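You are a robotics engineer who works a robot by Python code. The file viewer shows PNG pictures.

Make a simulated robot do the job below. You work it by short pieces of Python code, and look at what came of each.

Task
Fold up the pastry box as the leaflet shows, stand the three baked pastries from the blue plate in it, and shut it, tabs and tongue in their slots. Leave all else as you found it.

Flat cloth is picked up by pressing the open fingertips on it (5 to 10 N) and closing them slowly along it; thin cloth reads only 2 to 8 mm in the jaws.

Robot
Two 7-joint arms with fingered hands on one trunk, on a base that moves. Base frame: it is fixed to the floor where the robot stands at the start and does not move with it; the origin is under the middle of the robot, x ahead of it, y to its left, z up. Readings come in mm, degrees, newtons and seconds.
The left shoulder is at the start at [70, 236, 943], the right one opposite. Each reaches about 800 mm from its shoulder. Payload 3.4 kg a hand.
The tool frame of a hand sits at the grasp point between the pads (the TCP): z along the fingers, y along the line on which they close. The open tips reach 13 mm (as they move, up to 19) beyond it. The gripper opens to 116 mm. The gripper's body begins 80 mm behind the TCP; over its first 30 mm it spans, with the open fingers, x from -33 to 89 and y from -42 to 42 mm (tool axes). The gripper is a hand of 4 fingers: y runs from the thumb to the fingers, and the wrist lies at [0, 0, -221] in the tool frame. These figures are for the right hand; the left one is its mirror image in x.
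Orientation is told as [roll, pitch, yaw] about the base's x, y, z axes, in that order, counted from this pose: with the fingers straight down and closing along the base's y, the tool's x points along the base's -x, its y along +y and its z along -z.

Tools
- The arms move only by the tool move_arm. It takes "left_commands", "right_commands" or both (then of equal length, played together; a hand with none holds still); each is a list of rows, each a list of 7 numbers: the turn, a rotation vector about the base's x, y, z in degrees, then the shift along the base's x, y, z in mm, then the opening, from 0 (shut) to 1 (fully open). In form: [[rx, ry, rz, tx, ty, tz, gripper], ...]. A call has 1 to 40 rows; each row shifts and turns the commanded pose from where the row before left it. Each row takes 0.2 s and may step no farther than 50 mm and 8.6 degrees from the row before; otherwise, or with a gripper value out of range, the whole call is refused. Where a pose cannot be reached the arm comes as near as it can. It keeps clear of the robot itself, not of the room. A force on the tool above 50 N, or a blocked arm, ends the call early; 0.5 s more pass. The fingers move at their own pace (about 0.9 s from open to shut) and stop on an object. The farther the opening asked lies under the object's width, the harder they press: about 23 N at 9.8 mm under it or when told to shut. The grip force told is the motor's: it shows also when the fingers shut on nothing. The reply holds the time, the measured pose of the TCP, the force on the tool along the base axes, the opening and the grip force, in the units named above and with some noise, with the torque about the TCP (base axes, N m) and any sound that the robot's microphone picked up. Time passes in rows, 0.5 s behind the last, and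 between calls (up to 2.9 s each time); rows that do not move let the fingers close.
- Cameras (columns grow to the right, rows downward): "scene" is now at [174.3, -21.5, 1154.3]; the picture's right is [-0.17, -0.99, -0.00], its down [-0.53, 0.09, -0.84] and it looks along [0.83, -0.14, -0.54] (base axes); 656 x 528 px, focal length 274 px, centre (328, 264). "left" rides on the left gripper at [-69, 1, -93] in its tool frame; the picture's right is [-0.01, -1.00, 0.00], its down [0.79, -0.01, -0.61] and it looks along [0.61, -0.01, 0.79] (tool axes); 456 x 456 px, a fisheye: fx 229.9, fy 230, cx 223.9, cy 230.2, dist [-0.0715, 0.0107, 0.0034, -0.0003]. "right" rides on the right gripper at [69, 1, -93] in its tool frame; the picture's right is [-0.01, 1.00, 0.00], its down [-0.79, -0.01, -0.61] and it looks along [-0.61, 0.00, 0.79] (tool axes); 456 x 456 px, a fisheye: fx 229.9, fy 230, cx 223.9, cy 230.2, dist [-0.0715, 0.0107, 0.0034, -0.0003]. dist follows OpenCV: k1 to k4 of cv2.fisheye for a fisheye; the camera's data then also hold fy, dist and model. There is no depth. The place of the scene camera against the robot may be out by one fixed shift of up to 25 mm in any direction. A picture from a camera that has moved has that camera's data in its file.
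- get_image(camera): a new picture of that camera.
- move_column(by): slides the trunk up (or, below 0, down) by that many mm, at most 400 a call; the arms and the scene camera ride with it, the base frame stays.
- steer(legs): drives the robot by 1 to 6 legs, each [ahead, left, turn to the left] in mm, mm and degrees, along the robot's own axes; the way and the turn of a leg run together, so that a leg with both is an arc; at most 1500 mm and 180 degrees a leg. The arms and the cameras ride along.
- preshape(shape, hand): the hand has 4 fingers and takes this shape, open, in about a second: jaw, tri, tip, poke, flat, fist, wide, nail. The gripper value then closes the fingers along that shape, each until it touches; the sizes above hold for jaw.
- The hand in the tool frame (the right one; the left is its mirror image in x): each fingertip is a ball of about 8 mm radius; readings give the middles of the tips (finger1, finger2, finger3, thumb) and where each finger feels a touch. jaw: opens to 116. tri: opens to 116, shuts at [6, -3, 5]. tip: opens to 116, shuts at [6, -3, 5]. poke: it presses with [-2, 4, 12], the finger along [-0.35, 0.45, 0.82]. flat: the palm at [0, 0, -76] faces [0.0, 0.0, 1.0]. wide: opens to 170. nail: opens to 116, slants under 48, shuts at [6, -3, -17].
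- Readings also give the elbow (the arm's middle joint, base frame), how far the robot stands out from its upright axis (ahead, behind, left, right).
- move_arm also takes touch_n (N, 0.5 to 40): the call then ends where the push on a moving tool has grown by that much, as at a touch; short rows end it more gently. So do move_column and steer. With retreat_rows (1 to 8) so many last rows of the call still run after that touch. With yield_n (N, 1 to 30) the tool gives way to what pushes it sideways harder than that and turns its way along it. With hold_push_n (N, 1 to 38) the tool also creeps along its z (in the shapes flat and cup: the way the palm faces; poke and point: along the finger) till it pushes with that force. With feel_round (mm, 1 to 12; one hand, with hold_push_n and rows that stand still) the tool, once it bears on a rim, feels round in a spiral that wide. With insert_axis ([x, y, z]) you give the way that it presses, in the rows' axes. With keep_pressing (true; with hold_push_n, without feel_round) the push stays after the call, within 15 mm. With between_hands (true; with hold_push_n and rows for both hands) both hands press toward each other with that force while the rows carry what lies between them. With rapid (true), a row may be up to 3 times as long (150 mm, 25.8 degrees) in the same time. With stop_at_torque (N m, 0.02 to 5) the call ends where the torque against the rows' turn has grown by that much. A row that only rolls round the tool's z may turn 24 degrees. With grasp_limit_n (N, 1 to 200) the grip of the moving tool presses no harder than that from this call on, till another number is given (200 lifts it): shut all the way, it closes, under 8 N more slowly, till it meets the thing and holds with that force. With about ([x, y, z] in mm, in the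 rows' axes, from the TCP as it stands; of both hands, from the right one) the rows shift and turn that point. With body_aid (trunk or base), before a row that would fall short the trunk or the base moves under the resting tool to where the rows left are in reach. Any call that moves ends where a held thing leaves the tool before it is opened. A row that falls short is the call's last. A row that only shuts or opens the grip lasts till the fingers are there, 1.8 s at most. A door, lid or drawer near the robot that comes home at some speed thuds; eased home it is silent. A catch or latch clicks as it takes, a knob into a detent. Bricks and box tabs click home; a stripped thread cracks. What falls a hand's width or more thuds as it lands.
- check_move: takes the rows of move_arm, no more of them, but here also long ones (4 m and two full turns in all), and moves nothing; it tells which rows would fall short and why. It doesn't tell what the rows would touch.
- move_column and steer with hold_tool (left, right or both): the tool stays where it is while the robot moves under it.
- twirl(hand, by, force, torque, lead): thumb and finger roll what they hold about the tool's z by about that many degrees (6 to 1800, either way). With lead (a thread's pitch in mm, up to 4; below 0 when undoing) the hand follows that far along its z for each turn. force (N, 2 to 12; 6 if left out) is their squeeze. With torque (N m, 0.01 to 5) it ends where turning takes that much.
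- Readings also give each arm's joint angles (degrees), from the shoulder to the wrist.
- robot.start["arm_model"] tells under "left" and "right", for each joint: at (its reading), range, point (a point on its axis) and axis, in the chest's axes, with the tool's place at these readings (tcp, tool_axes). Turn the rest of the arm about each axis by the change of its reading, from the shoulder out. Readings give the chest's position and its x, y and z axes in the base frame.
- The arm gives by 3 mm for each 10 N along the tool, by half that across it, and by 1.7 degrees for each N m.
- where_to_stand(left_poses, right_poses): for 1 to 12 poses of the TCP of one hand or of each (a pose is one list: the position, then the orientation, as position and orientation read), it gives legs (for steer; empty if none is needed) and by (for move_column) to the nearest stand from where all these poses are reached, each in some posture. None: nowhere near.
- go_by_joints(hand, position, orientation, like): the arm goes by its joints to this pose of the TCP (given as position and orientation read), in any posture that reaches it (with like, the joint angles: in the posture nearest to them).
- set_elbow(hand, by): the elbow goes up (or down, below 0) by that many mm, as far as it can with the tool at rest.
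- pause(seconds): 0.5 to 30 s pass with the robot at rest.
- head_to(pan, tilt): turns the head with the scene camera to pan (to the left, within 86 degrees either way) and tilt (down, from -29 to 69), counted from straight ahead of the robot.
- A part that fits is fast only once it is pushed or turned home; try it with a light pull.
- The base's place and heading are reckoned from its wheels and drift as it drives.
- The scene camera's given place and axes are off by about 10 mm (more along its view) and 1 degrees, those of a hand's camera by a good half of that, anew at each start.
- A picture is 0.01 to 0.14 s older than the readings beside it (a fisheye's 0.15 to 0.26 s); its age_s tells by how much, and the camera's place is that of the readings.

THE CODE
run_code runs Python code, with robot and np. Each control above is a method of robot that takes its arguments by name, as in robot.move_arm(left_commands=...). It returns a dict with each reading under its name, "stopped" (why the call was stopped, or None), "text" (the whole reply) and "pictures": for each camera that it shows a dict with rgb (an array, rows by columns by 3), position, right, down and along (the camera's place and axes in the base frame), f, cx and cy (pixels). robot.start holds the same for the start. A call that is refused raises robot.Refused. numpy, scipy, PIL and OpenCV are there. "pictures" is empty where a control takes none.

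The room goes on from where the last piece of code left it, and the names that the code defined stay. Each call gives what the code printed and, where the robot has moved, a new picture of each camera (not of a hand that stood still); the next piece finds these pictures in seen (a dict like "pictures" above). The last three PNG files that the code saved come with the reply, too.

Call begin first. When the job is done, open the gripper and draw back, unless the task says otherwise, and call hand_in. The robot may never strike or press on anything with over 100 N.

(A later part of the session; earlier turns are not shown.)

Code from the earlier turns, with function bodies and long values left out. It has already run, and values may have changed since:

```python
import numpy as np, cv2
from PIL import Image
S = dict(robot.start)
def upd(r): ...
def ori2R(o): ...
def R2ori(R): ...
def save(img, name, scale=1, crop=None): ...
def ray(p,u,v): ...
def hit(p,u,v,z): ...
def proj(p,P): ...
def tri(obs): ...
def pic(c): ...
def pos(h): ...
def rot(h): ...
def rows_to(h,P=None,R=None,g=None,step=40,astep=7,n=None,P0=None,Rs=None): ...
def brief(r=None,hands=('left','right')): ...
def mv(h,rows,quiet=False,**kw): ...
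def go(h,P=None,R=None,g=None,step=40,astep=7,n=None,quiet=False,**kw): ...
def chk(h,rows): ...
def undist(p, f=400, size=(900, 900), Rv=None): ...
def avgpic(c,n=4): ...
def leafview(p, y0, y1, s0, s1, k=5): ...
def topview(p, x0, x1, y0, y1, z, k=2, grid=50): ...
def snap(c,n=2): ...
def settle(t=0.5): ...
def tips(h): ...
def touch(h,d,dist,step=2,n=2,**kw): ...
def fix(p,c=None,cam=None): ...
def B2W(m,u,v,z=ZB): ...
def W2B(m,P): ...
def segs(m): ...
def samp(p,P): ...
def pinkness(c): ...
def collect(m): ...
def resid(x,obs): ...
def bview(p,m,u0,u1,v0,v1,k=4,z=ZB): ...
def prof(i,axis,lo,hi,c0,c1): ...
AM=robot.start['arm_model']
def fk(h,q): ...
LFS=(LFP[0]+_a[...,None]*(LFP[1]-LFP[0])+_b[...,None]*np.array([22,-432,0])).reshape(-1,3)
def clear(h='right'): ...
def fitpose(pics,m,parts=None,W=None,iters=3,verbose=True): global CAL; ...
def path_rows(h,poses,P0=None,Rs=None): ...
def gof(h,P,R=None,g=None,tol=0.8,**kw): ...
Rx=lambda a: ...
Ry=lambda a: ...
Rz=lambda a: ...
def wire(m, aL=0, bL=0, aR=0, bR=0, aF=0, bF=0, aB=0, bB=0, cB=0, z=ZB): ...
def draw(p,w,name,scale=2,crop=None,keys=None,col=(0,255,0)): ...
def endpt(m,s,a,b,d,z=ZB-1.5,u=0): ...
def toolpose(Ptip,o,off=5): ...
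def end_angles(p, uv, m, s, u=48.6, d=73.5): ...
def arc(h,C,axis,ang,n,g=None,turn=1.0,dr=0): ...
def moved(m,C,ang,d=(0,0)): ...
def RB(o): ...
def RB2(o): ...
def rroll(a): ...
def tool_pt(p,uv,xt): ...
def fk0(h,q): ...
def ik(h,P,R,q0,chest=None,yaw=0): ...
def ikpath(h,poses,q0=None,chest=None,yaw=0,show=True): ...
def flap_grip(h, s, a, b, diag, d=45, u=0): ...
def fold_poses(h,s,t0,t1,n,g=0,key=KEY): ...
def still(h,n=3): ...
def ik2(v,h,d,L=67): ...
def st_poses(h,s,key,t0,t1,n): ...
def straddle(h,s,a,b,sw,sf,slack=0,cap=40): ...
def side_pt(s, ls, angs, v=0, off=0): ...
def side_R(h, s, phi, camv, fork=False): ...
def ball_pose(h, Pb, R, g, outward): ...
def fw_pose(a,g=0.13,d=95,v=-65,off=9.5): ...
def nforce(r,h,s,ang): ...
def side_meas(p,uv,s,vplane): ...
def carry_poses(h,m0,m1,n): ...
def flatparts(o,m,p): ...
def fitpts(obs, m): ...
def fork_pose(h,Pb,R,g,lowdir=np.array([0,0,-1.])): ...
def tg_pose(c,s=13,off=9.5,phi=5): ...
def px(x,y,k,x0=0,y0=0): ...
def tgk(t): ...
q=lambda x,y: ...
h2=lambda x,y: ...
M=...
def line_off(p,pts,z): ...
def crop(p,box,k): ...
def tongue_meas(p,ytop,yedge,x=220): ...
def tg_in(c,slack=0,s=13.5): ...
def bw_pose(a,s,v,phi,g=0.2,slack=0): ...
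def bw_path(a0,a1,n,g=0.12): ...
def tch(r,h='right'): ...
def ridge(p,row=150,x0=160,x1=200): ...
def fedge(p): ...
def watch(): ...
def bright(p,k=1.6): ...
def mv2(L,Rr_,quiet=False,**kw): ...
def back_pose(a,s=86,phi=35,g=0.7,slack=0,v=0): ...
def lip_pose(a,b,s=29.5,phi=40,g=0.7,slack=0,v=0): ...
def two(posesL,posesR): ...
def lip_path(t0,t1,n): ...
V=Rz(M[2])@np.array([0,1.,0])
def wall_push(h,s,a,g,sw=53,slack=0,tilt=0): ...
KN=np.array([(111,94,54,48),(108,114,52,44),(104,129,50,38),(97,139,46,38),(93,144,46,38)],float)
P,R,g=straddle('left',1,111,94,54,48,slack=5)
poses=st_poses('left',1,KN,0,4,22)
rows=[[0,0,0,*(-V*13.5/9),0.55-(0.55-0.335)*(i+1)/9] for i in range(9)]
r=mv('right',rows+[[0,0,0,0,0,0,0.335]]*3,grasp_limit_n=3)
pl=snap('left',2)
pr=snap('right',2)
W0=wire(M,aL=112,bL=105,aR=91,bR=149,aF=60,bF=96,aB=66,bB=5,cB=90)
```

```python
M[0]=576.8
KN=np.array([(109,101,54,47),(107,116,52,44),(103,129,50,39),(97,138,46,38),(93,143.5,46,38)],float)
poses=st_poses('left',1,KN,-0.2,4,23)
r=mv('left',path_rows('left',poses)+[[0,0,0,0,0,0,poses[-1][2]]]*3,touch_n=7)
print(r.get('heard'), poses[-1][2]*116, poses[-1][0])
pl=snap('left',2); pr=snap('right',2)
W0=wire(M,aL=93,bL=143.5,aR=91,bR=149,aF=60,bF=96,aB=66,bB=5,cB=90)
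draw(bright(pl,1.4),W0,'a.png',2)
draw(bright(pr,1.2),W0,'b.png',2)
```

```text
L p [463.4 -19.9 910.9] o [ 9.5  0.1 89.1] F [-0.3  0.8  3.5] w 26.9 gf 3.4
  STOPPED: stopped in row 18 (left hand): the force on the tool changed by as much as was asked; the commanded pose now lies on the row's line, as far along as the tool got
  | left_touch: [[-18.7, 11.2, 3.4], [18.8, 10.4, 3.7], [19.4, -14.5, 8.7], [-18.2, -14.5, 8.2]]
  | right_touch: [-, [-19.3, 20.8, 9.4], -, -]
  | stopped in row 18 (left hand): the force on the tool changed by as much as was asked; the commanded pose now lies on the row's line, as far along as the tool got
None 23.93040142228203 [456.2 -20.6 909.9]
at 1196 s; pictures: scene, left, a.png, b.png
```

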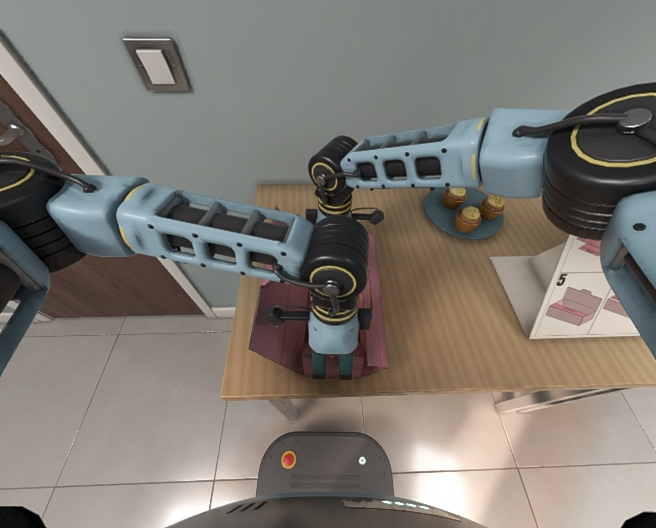

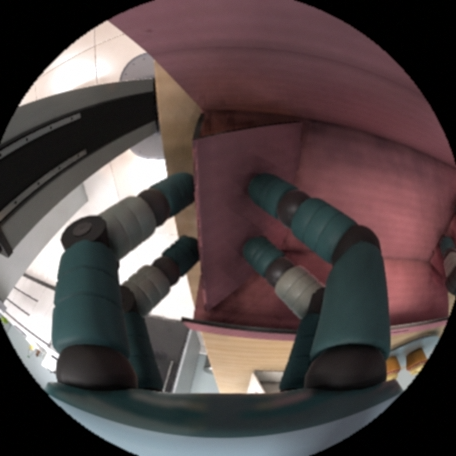

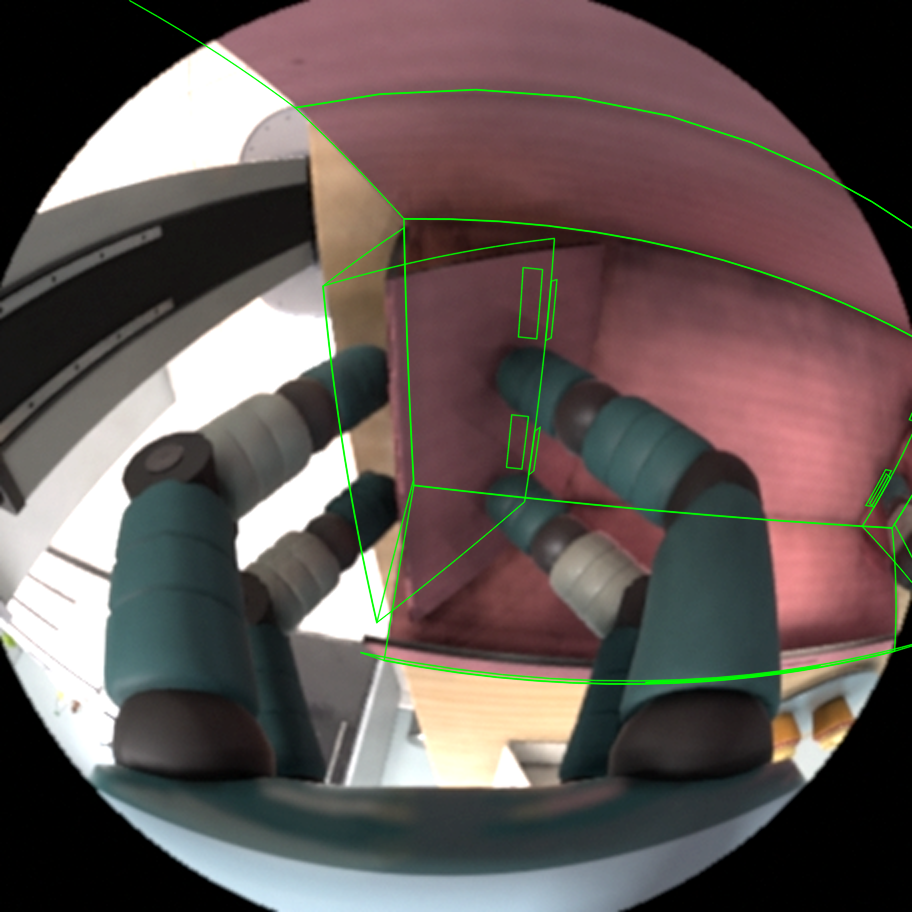

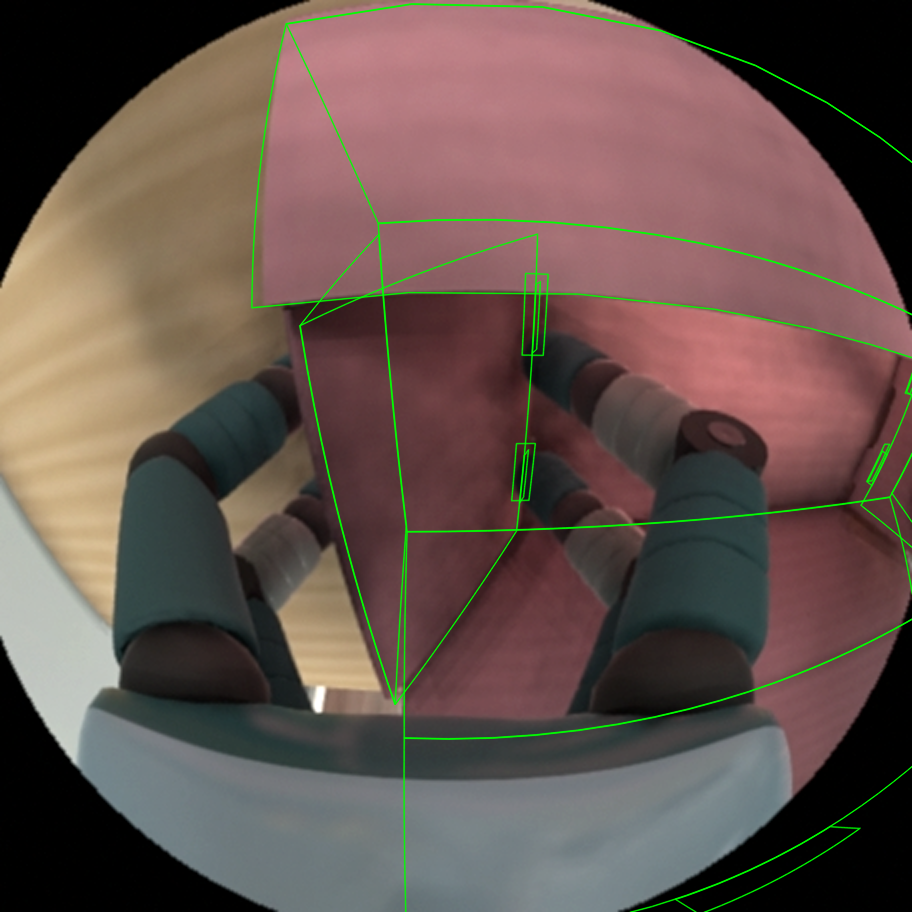

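```python
g=0.205
for i in range(3):
    r=mv('left',[[0,0,0,*(V*1.0+[0,0,0.15]),g]]*3+[[0,0,0,0,0,0,g]]*3,quiet=True)
    print(i,pos('left'),S['left_grip_width'],S['left_gripper_force'],r['left_mean force'],r['right_mean force'],r.get('heard'),tch(r,'left'),tch(r))
    if r.get('heard'): break
pl=snap('left',3)
draw(bright(pl,1.4),W0,'a.png',2)
draw(bright(pl),None,'b.png',5,crop=(150,70,330,200))
```

```text
0 [460.6 -20.4 912.2] 26.3 5.1 [1.09, -1.38, 5.43] [-0.36, 0.34, 0.26] None xxxx x---
1 [457.8 -20.9 911.8] 25.2 3.4 [0.66, -0.55, 4.63] [-0.39, -0.13, 0.1] None xxxx x---
2 [454.9 -20.  911.9] 26.3 5.1 [1.38, -0.39, 3.64] [-0.67, -0.02, -0.05] None xxxx x---
at 1201 s; pictures: scene, left, a.png, b.png
```

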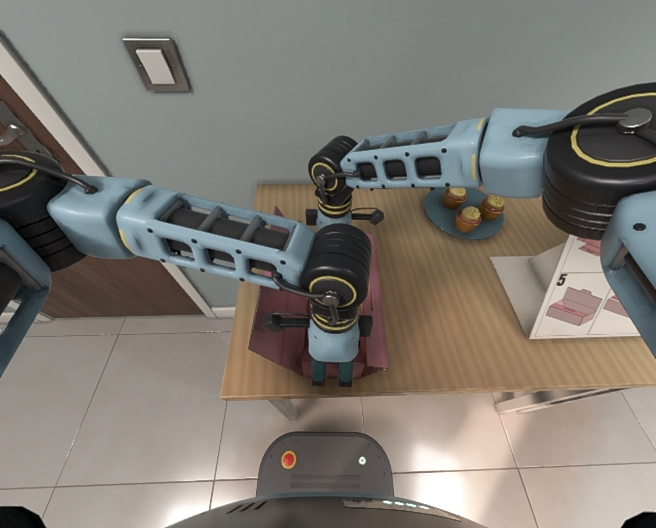

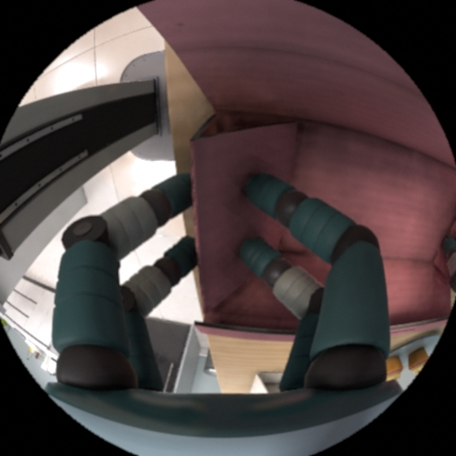

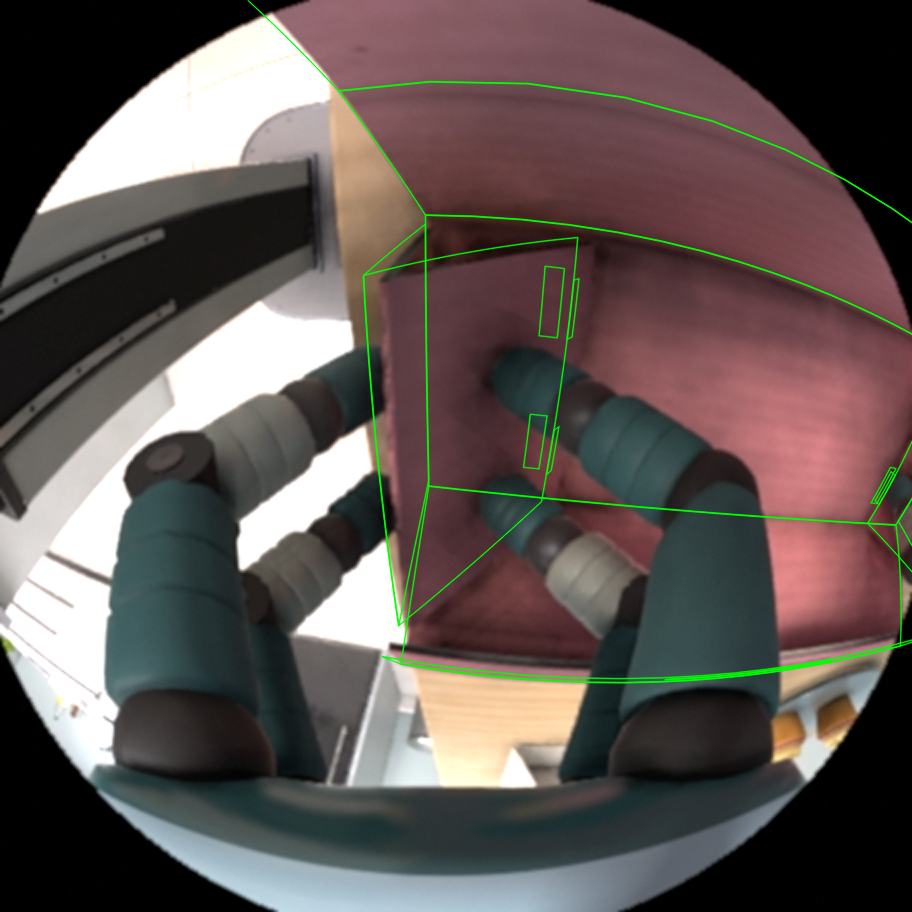

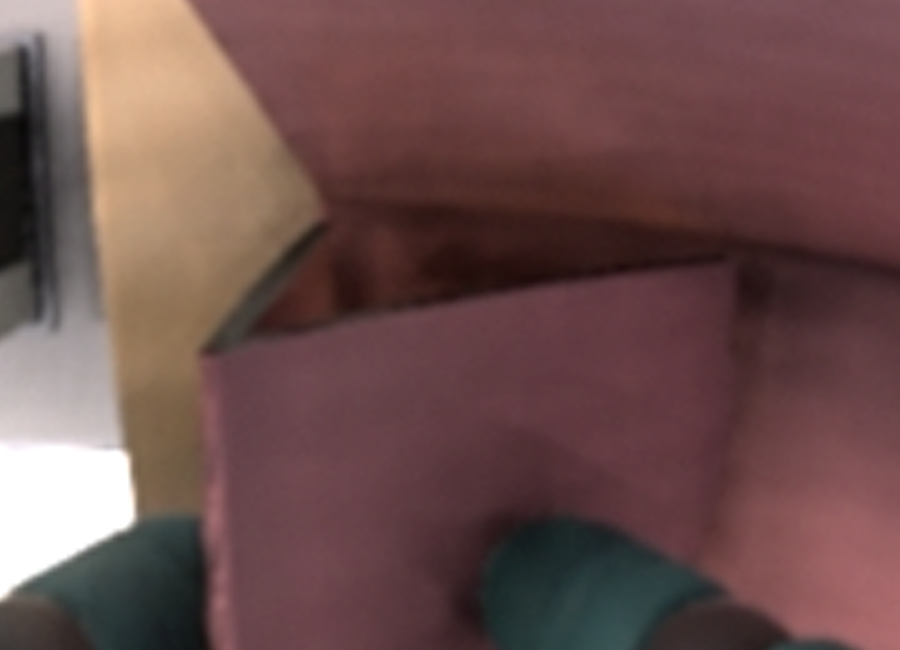

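```python
g=0.17
for i in range(6):
    r=mv('left',[[0,0,0,*(V*0.6+[0,0,0.0]),g]]*3+[[0,0,0,0,0,0,g]]*3,quiet=True)
    print(i,pos('left'),S['left_grip_width'],S['left_gripper_force'],r['left_mean force'],r['right_mean force'],r.get('heard'),tch(r,'left'),tch(r))
    if r.get('heard'): break
pl=snap('left',3); pr=snap('right',2)
W0=wire(M,aL=91,bL=149,aR=91,bR=149,aF=60,bF=96,aB=66,bB=5,cB=90)
draw(bright(pl,1.4),W0,'a.png',2)
draw(bright(pl),None,'b.png',5,crop=(150,70,330,200))
draw(bright(pr,1.2),None,'c.png',2)
```

```text
0 [452.8 -19.5 912.3] 25.7 5.3 [1.1, 0.92, 1.79] [-0.51, -0.16, 0.62] None xxxx x---
1 [452.6 -20.1 914.5] 23.2 6.2 [0.77, 0.38, 1.51] [-0.78, 0.04, 0.64] None xxxx x---
2 [450.3 -20.9 911.7] 22.3 6.0 [0.59, 0.05, 4.2] [-0.37, -0.17, -0.13] None xxxx x---
3 [448.2 -19.1 912.1] 21.6 4.8 [1.55, 0.4, 1.97] [-0.61, -0.12, 0.09] click, click xxxx xx--
at 1207 s; pictures: scene, left, a.png, b.png, c.png
```

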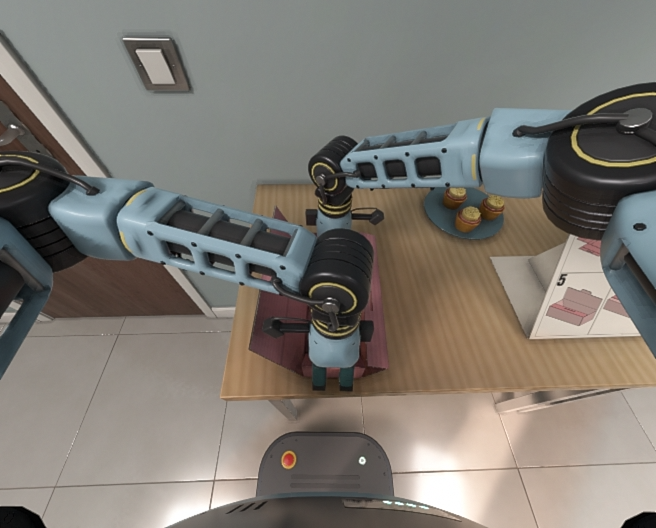

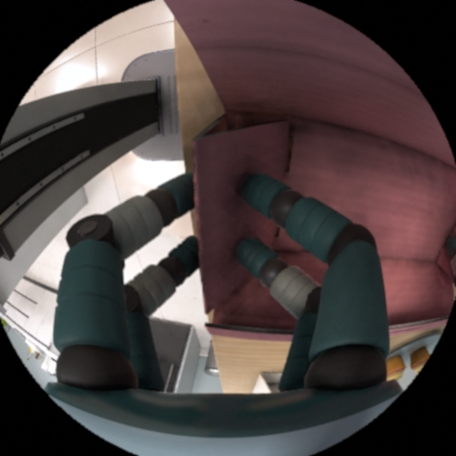

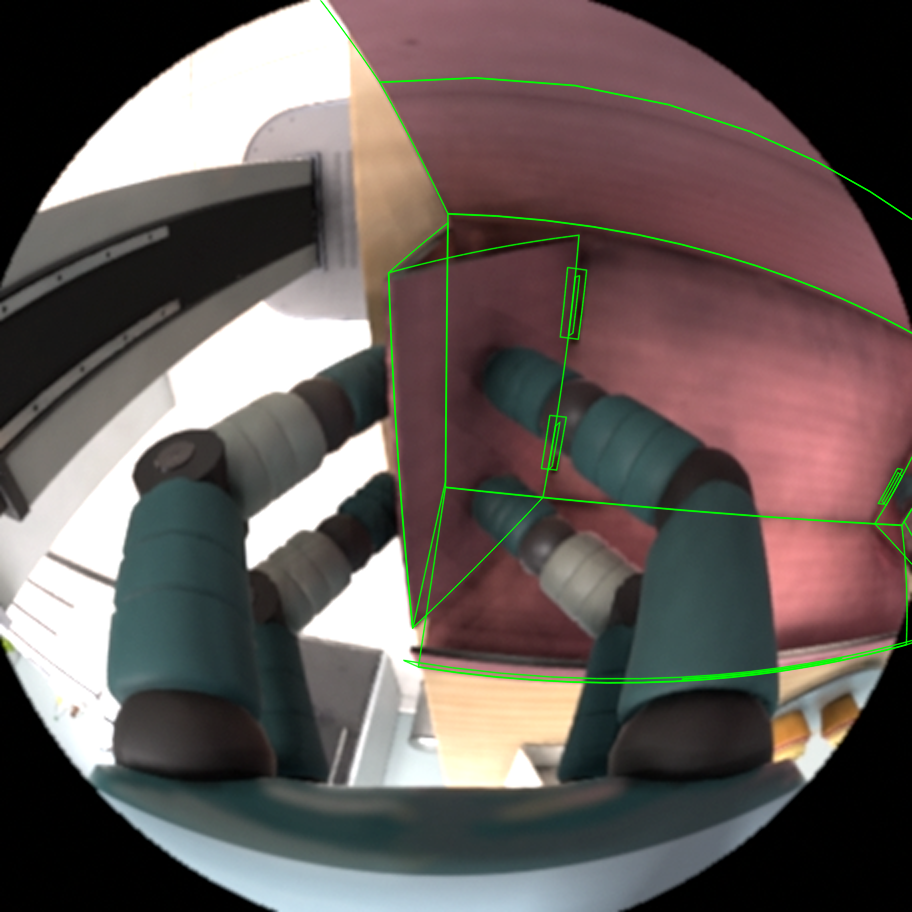

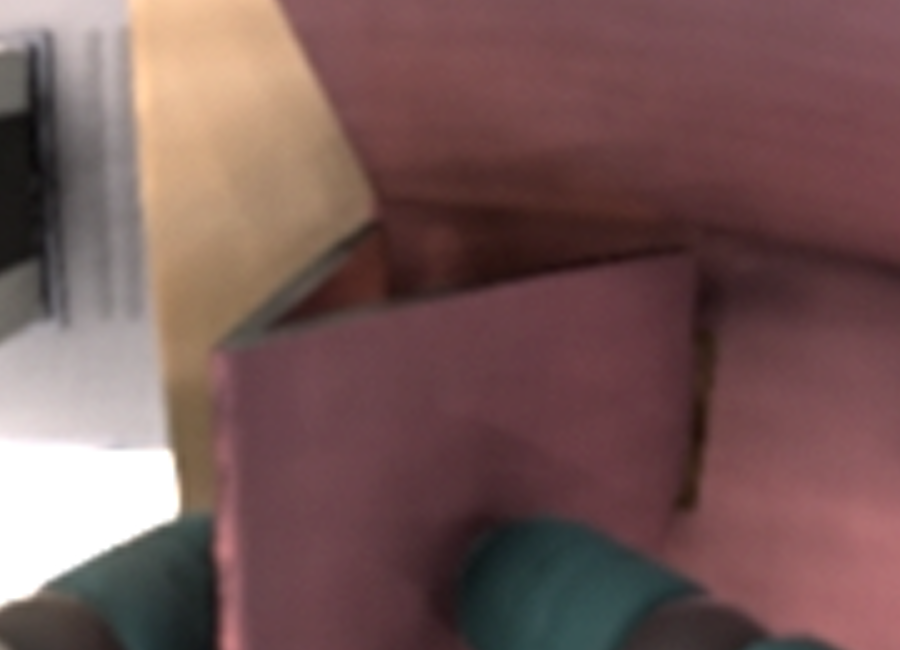

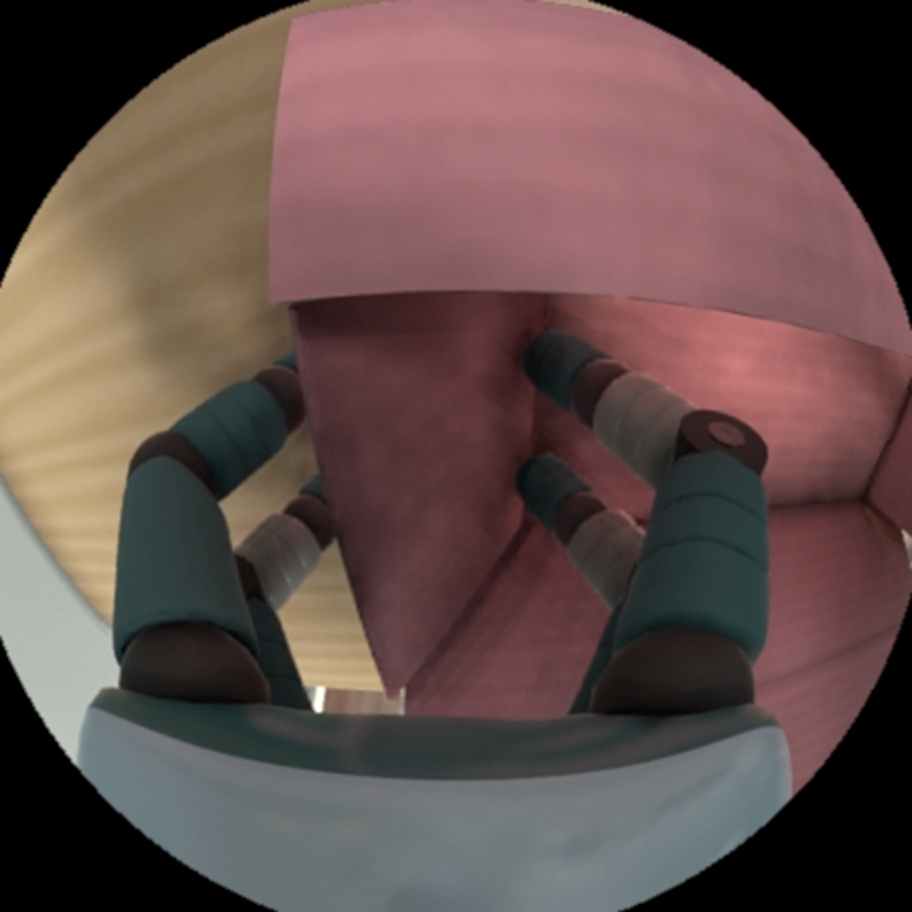

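```python
ims=[crop(bright(pl),(170,100,320,185),3)]
r=mv2([[0,0,0,0,0,0,0.24]]*2+[[0,0,0,0,0,0,0.33]]*4,[[0,0,0,0,0,0,0.45]]*6,quiet=True); print(r.get('heard'),tch(r,'left'),tch(r))
ims.append(crop(bright(snap('left',3)),(170,100,320,185),3))
for t in (10,25):
    r=settle(t); print(r.get('heard'),tch(r,'left'),pos('left')); ims.append(crop(bright(snap('left',3)),(170,100,320,185),3))
Image.fromarray(np.vstack([np.hstack(ims[:2]),np.hstack(ims[2:])])).save('a.png')
r=mv2([[0,0,0,0,0,0,0.42]]*2+[[0,0,0,0,0,10,0.42]]*7+[[0,0,0,0,0,20,0.6]]*4,[[0,0,0,0,0,0,0.5]]*2+[[0,0,0,0,0,10,0.5]]*7+[[0,0,0,0,0,25,0.6]]*4); print(r.get('heard'))
settle()
pl=snap('left',3); pr=snap('right',3)
draw(bright(pl,1.2),W0,'b.png',2)
draw(bright(pr,1.2),W0,'c.png',2)
```

```text
None ---- ----
None ---- [447.8 -19.2 911.6]
None ---- [447.8 -19.2 911.6]
L p [ 447.9  -20.4 1060.6] o [ 9.1 -0.4 89.2] F [-0.4  0.6 -0.4] w 68.0 gf 0.0
R p [ 693.9  -25.  1051.1] o [ 0.1  0.  89. ] F [ 0.1 -0.6 -0.2] w 67.9 gf 0.0
None
at 1248 s; pictures: scene, right, left, a.png, b.png, c.png
```

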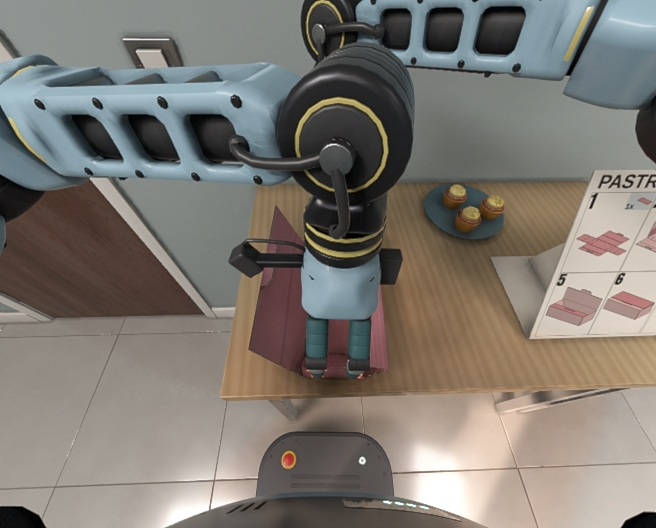

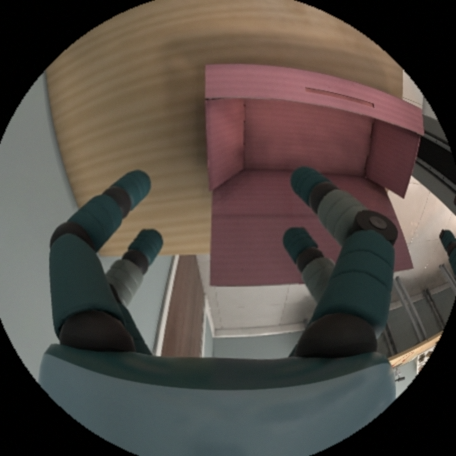

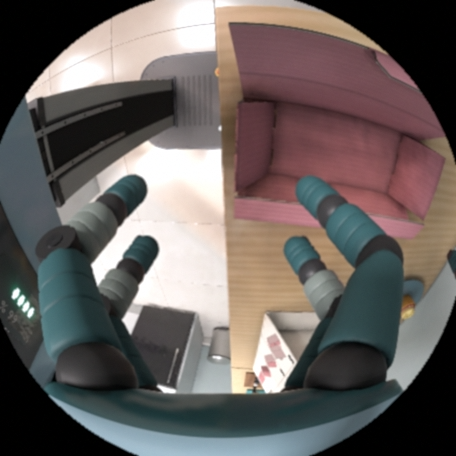

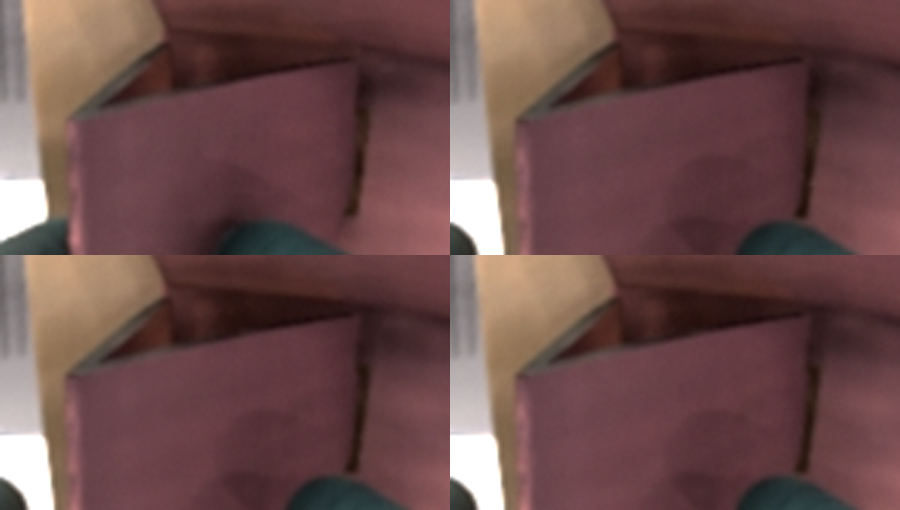

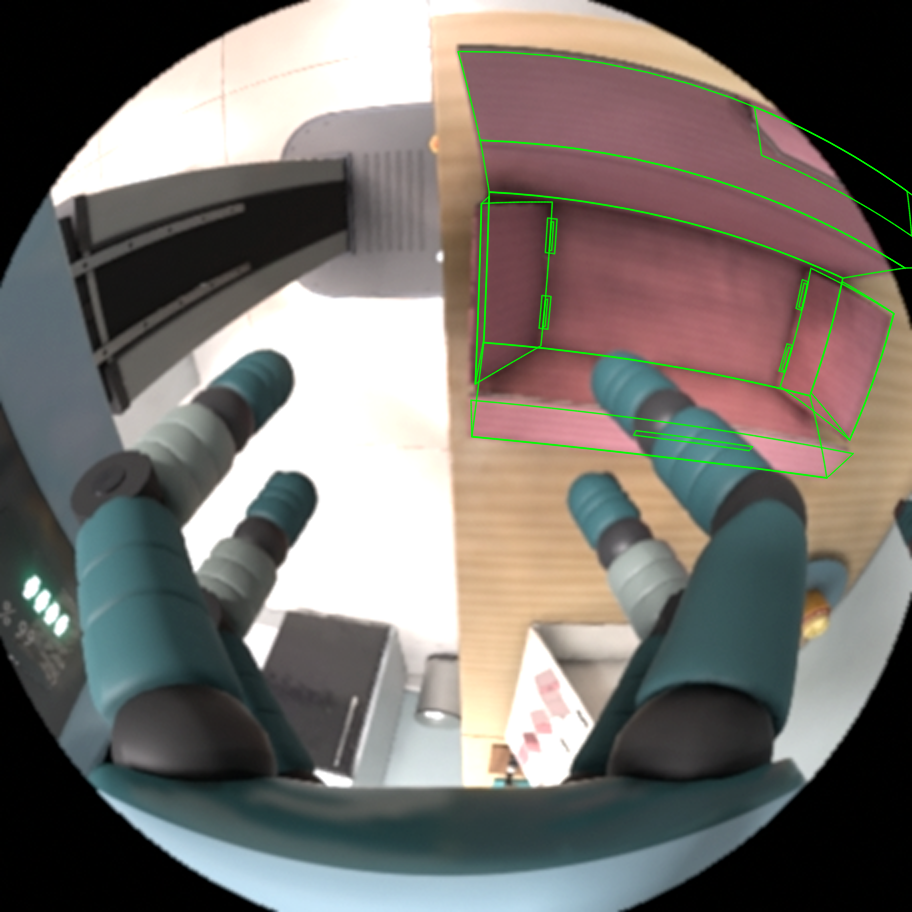

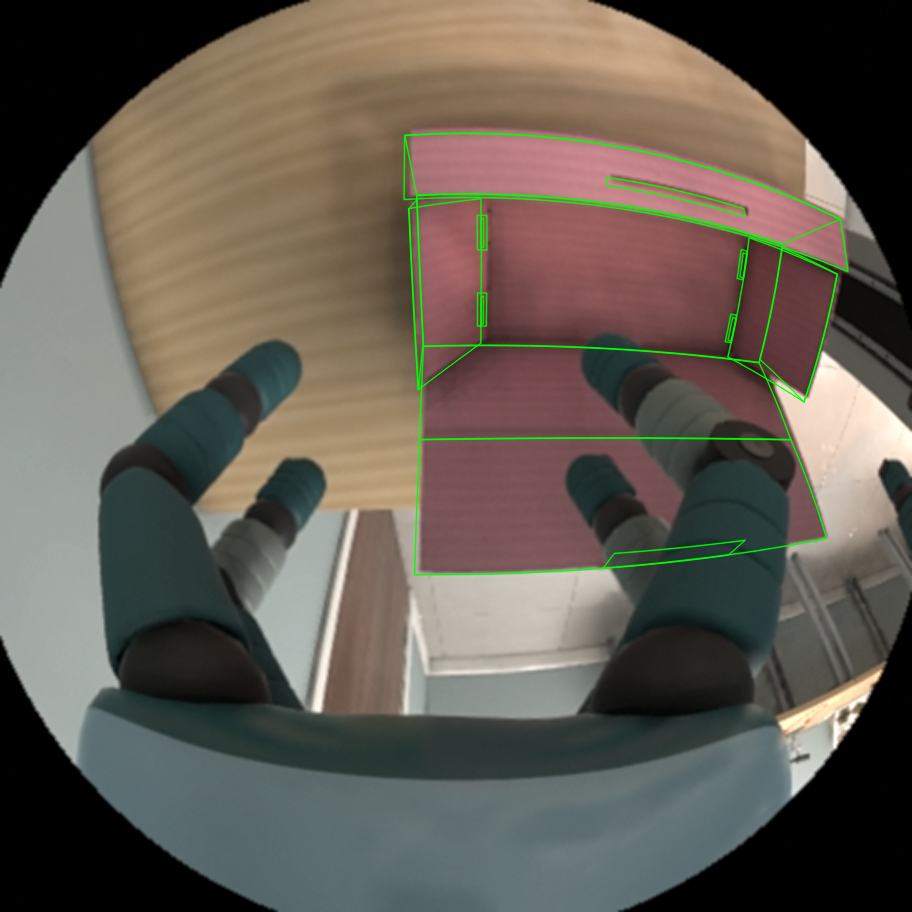

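```python
M[:3]=[574.8,-22.5,89.2]
rows=path_rows('left',[(np.array([450,170,1080.]),RB([0,0,0]),0.6),(np.array([460,290,1040.]),side_R('left',1,70,-1,fork=True),0.6)])
r=mv('left',rows)
print([l for l in r['text'].split('\n') if l.startswith(('stands','robot x','chest','trunk'))])
ps=snap('scene',4)
draw(ps,None,'a.png',8,crop=(415,170,520,250))
print(fix(ps)['position'])
print(LFS.min(0),LFS.max(0))
```

```text
L p [ 450.2  169.6 1080.4] o [ 0.2  0.3 89.2] F [-0.2 -0.7 -1.1] w 68.0 gf 0.0
  | left hand out of reach, approached as far as the arm can: row 6 (row 6: joint 4 at its end (1 is at the shoulder); short by 42.0 mm and 7.0 degrees)
['trunk travel left (down, up): [-700.0, 240.0]', 'robot x, y, heading: [172.9, -14.1, -0.4]', 'stands out: [585.0, 263.0, 538.0, 316.0]', 'chest position: [180.2, -11.9, 1193.0]', 'chest axes: [[1.0, -0.0048, -0.0026], [0.0048, 1.0, -0.001], [0.0026, 0.001, 1.0]]']
[ 333.5  -12.3 1360.8]
[ 512. -822.  860.] [ 675. -382. 1127.]
at 1251 s; pictures: scene, left, a.png
```

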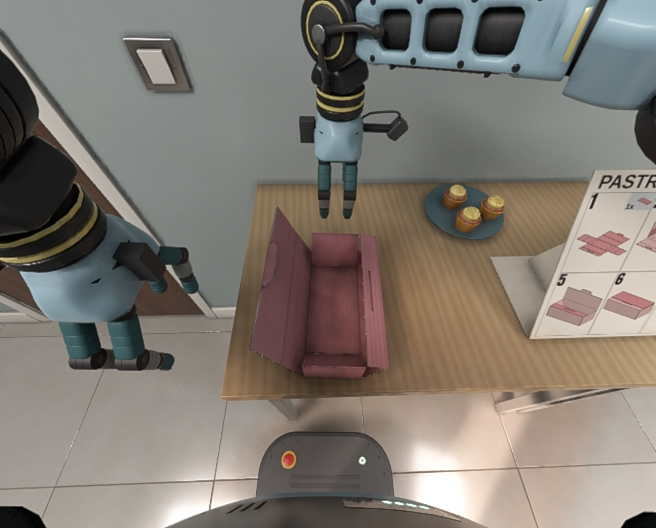

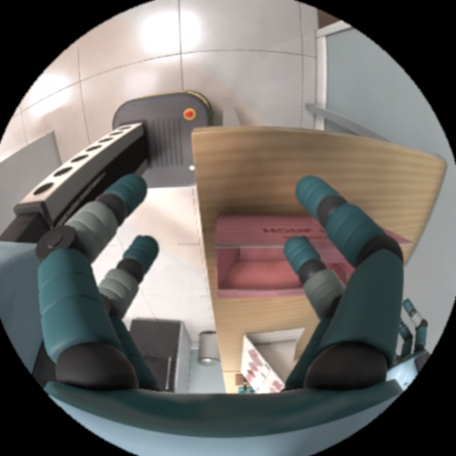

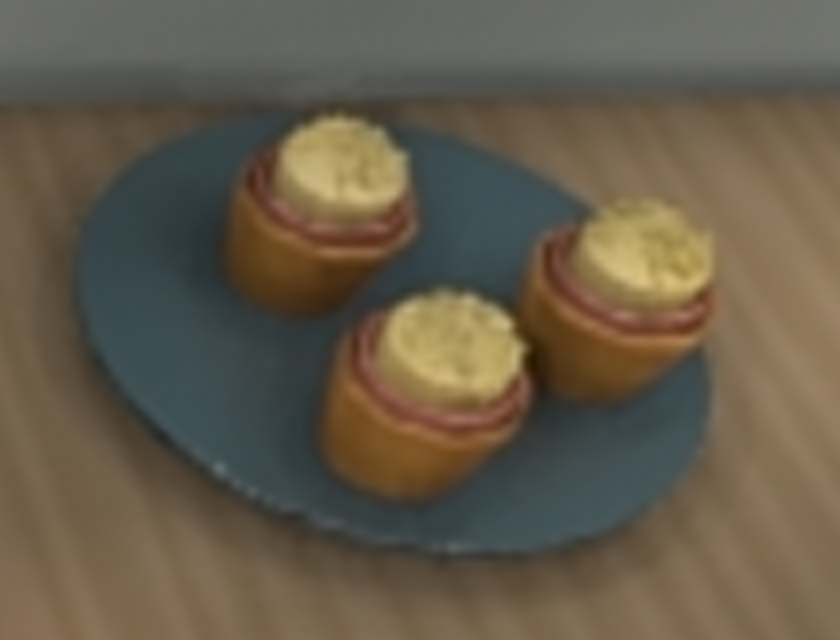

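```python
p=fix(ps)
tops=[(457.4,189.6),(495.6,200.2),(471.4,211.8)]
PP=np.array([hit(p,*t,922) for t in tops]); print(PP.round())
print([hit(p,415+x/8-.44,170+y/8-.44,870).round() for x,y in [(78,280),(450,550),(712,400),(300,110),(220,470)]])
def lfclear(pts,tcp):
    out=[]
    for a,b in [(pts[1],pts[3]),(pts[3],pts[5]),(pts[5],tcp)]:
        L=a+np.linspace(0,1,30)[:,None]*(b-a); out.append(np.linalg.norm(L[:,None]-LFS[None],axis=-1).min())
    return np.round(out)
print(AM['left']['range'],AM['right']['range'])
for h,chest,yaws in [('right',(210,-130,1195),(90,180)),('right',(260,-130,1250),(90,180)),('right',(260,-130,1320),(90,180)),('left',(290,-330,1195),(0,-90,90)),('left',(290,-330,1120),(0,))]:
    print(h,chest)
    for yw in yaws:
        for P in list(PP)+[B2W(M,15,70,895),B2W(M,15,-70,895)]:
            Pt=np.r_[P[:2],900]; q,e,pts=ik(h,Pt,ori2R([0,0,yw]),S[h+'_joint angles'],chest)
            q,e,pts=ik(h,Pt,ori2R([0,0,yw]),q,chest)
            print('  ',yw,Pt.round(),np.round(q),round(e,1),'elbow',pts[3].round(),lfclear(pts,Pt))
```

```text
[[ 857. -326.  922.]
 [ 822. -406.  922.]
 [ 783. -338.  922.]]
[array([ 860., -262.,  870.]), array([ 749., -349.,  870.]), array([ 810., -448.,  870.]), array([ 945., -355.,  870.]), array([ 779., -289.,  870.])]
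[[-66.0, 170.0], [-23.0, 147.0], [-147.0, 147.0], [2.0, 144.0], [-164.0, 164.0], [-115.0, 115.0], [-172.0, 172.0]] [[-66.0, 170.0], [-23.0, 147.0], [-147.0, 147.0], [2.0, 144.0], [-164.0, 164.0], [-115.0, 115.0], [-172.0, 172.0]]
right (210, -130, 1195)
   90 [ 857. -326.  900.] [ 83.   0. -91.   8. -90.  82.   8.] 5.2 elbow [ 550. -365. 1161.] [108.  37. 205.]
   90 [ 822. -406.  900.] [  90.   28. -109.   48.  -77.   76.   18.] 0.0 elbow [ 531. -471. 1189.] [140.  32. 167.]
   90 [ 783. -338.  900.] [  94.   31. -111.   68.  -79.   74.   35.] 0.0 elbow [ 527. -482. 1203.] [152.  34. 137.]
   90 [505.  -7. 900.] [ 102.  -11. -111.   95.  -79.   66.  102.] 0.0 elbow [ 536. -284. 1244.] [193. 193. 383.]
   90 [645.  -8. 900.] [  92.  -11. -108.   65.  -80.   74.   75.] 0.0 elbow [ 540. -284. 1199.] [166. 166. 374.]
   180 [ 857. -326.  900.] [ 83.   6. -90.  18. -92.  82. -77.] 4.7 elbow [ 549. -338. 1161.] [117.  52. 206.]
   180 [ 822. -406.  900.] [ 85.  29. -97.  48. -87.  80. -71.] 0.0 elbow [ 529. -475. 1171.] [134.  22. 167.]
   180 [ 783. -338.  900.] [  87.   32. -100.   68.  -88.   79.  -54.] 0.0 elbow [ 524. -487. 1180.] [144.  23. 137.]
   180 [505.  -7. 900.] [  93.   -9. -105.   95.  -88.   74.   13.] 0.0 elbow [ 544. -297. 1206.] [159. 159. 383.]
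   180 [645.  -8. 900.] [  87.  -10. -101.   65.  -88.   79.  -15.] 0.0 elbow [ 541. -290. 1178.] [153. 153. 374.]
right (260, -130, 1250)
   90 [ 857. -326.  900.] [  85.   21. -110.   50.  -80.   71.   28.] 0.0 elbow [ 591. -438. 1218.] [112.  64. 212.]
   90 [ 822. -406.  900.] [  88.   38. -112.   67.  -82.   68.   28.] 0.0 elbow [ 559. -513. 1232.] [146.  59. 167.]
   90 [ 783. -338.  900.] [  90.   37. -113.   82.  -87.   67.   44.] 0.0 elbow [ 561. -510. 1239.] [149.  55. 137.]
   90 [505.  -7. 900.] [  91.  -14. -113.   99.  -93.   67.  113.] 0.1 elbow [ 586. -273. 1245.] [174. 174. 383.]
   90 [645.  -8. 900.] [  87.  -10. -111.   74.  -88.   70.   85.] 0.0 elbow [ 591. -289. 1227.] [150. 150. 374.]
   180 [ 857. -326.  900.] [ 80.  22. -99.  50. -89.  75. -61.] 0.0 elbow [ 587. -442. 1202.] [102.  53. 212.]
   180 [ 822. -406.  900.] [  82.   39. -102.   67.  -89.   72.  -62.] 0.0 elbow [ 554. -518. 1214.] [137.  49. 167.]
   180 [ 783. -338.  900.] [  85.   39. -106.   82.  -91.   70.  -46.] 0.0 elbow [ 557. -515. 1224.] [141.  48. 137.]
   180 [505.  -7. 900.] [  84.  -11. -109.   99.  -99.   73.   22.] 0.0 elbow [ 588. -284. 1216.] [148. 148. 383.]
   180 [645.  -8. 900.] [  82.   -9. -106.   74.  -93.   74.   -5.] 0.0 elbow [ 590. -295. 1209.] [135. 135. 374.]
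right (260, -130, 1320)
   90 [ 857. -326.  900.] [  75.   13. -109.   35.  -80.   65.   22.] 0.0 elbow [ 589. -403. 1243.] [133.  80. 212.]
   90 [ 822. -406.  900.] [  78.   33. -110.   57.  -84.   62.   25.] 0.0 elbow [ 565. -491. 1262.] [164.  74. 167.]
   90 [ 783. -338.  900.] [  80.   33. -112.   73.  -90.   61.   42.] 0.0 elbow [ 566. -493. 1269.] [169.  68. 137.]
   90 [505.  -7. 900.] [  73.  -12. -114.   91. -108.   70.  110.] 0.1 elbow [ 575. -281. 1234.] [167. 167. 383.]
   90 [645.  -8. 900.] [  74.  -12. -111.   65.  -97.   68.   82.] 0.1 elbow [ 577. -280. 1241.] [171. 171. 374.]
   180 [ 857. -326.  900.] [ 72.  14. -99.  35. -89.  68. -68.] 0.0 elbow [ 585. -406. 1234.] [127.  73. 212.]
   180 [ 822. -406.  900.] [  74.   34. -102.   57.  -90.   65.  -65.] 0.0 elbow [ 559. -495. 1249.] [157.  67. 167.]
   180 [ 783. -338.  900.] [  77.   34. -108.   73.  -93.   63.  -48.] 0.0 elbow [ 562. -496. 1260.] [165.  64. 137.]
   180 [505.  -7. 900.] [  71.  -12. -113.   91. -109.   72.   19.] 0.0 elbow [ 573. -284. 1228.] [162. 162. 383.]
   180 [645.  -8. 900.] [  73.  -12. -109.   65. -100.   69.   -9.] 0.0 elbow [ 576. -283. 1235.] [166. 166. 374.]
left (290, -330, 1195)
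   0 [ 857. -326.  900.] [ 84.  -1. -95.  44. -90.  82. -44.] 0.0 elbow [ 628. -129. 1164.] [257. 176. 212.]
   0 [ 822. -406.  900.] [ 83. -14. -95.  38. -91.  82. -38.] 0.1 elbow [ 614. -186. 1162.] [203. 107. 167.]
   0 [ 783. -338.  900.] [ 86.   9. -98.  74. -92.  81. -25.] 0.0 elbow [ 631.  -78. 1171.] [308. 135. 137.]
   0 [505.  -7. 900.] [  34.  120.  -64.  144. -103.   57.  -44.] 94.8 elbow [ 303.  156. 1297.] [413. 446. 383.]
   0 [645.  -8. 900.] [  76.   85.  -90.  127. -100.   79.  -46.] 0.0 elbow [ 410.  176. 1182.] [413. 374. 374.]
   -90 [ 857. -326.  900.] [  84.   -2.  -97.   44.  -89.   81. -134.] 0.0 elbow [ 629. -129. 1166.] [257. 176. 212.]
   -90 [ 822. -406.  900.] [  83.  -14.  -97.   38.  -90.   82. -128.] 0.1 elbow [ 615. -186. 1163.] [203. 107. 167.]
   -90 [ 783. -338.  900.] [  87.    9. -100.   74.  -89.   79. -115.] 0.0 elbow [ 632.  -79. 1178.] [308. 135. 137.]
   -90 [505.  -7. 900.] [ 141.  147. -147.  144. -132.  115.  172.] 84.8 elbow [ 236.   69. 1009.] [413. 432. 383.]
   -90 [645.  -8. 900.] [   5.   15.   11.  129. -163.  115.  172.] 113.0 elbow [411. -19. 936.] [388. 368. 368.]
   90 [ 857. -326.  900.] [ 82.  -1. -92.  44. -94.  83.  46.] 0.0 elbow [ 628. -128. 1159.] [257. 176. 212.]
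   90 [ 822. -406.  900.] [ 82. -14. -93.  38. -94.  83.  52.] 0.1 elbow [ 614. -185. 1158.] [203. 107. 167.]
   90 [ 783. -338.  900.] [ 83.   9. -94.  74. -95.  83.  65.] 0.0 elbow [ 630.  -77. 1161.] [308. 134. 137.]
   90 [505.  -7. 900.] [  50.  117.  -79.  144. -106.   64.   44.] 90.8 elbow [ 283.  163. 1263.] [413. 447. 383.]
   90 [645.  -8. 900.] [  74.   85.  -88.  127. -100.   80.   44.] 0.0 elbow [ 410.  176. 1181.] [413. 374. 374.]
left (290, -330, 1120)
   0 [ 857. -326.  900.] [ 91.   0. -93.  48. -87.  89. -43.] 0.0 elbow [ 631. -121. 1125.] [262. 179. 212.]
   0 [ 822. -406.  900.] [ 91. -12. -93.  42. -87.  89. -36.] 0.1 elbow [ 619. -178. 1125.] [207. 111. 167.]
   0 [ 783. -338.  900.] [ 93.  10. -94.  76. -86.  88. -24.] 0.0 elbow [ 632.  -73. 1131.] [310. 135. 137.]
   0 [505.  -7. 900.] [ 65. 126. -68. 144. -84.  77. -56.] 105.1 elbow [ 234.  143. 1188.] [390. 468. 383.]
   0 [645.  -8. 900.] [ 76.  86. -76. 129. -90.  91. -47.] 0.0 elbow [ 404.  178. 1116.] [390. 374. 374.]
at 1251 s; pictures: none, as the robot has not moved
```

```python
print({k:robot.start[k] for k in ['right_position','right_orientation','right_joint angles','right_elbow','left_position','stands out','chest position']})
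r=upd(robot.head_to(pan=-55,tilt=66)); p1=snap('scene',2)
r=upd(robot.head_to(pan=-85,tilt=45)); p2=snap('scene',2)
def grid(p,name):
    p=fix(p); im=cv2.resize(p['rgb'],None,fx=1.5,fy=1.5,interpolation=cv2.INTER_CUBIC)
    for x in range(-200,701,100):
        for y in range(-1400,201,200):
            P=np.array([x,y,0.]); 
            if (P-p['position'])@p['along']<50: continue
            uv=proj(p,P)*1.5; cv2.circle(im,tuple(int(a) for a in uv),2,(255,0,0),-1)
            if x%200==0: cv2.putText(im,'%d,%d'%(x/100,y/100),tuple(int(a) for a in uv+[3,-3]),0,0.35,(0,0,255),1)
    Image.fromarray(im).save(name)
grid(p1,'a.png'); grid(p2,'b.png')
r=upd(robot.head_to(pan=0,tilt=56))
```

```text
{'right_position': [366.0, -188.7, 1006.9], 'right_orientation': [0.0, 0.1, 0.0], 'right_joint angles': [132.7, 46.7, -87.9, 100.6, -52.4, 115.2, 153.2], 'right_elbow': [221.2, -414.2, 1086.9], 'left_position': [451.1, 73.2, 1053.2], 'stands out': [548.0, 263.0, 340.0, 481.0], 'chest position': [2.5, -0.6, 942.8]}
at 1256 s; pictures: scene, a.png, b.png
```

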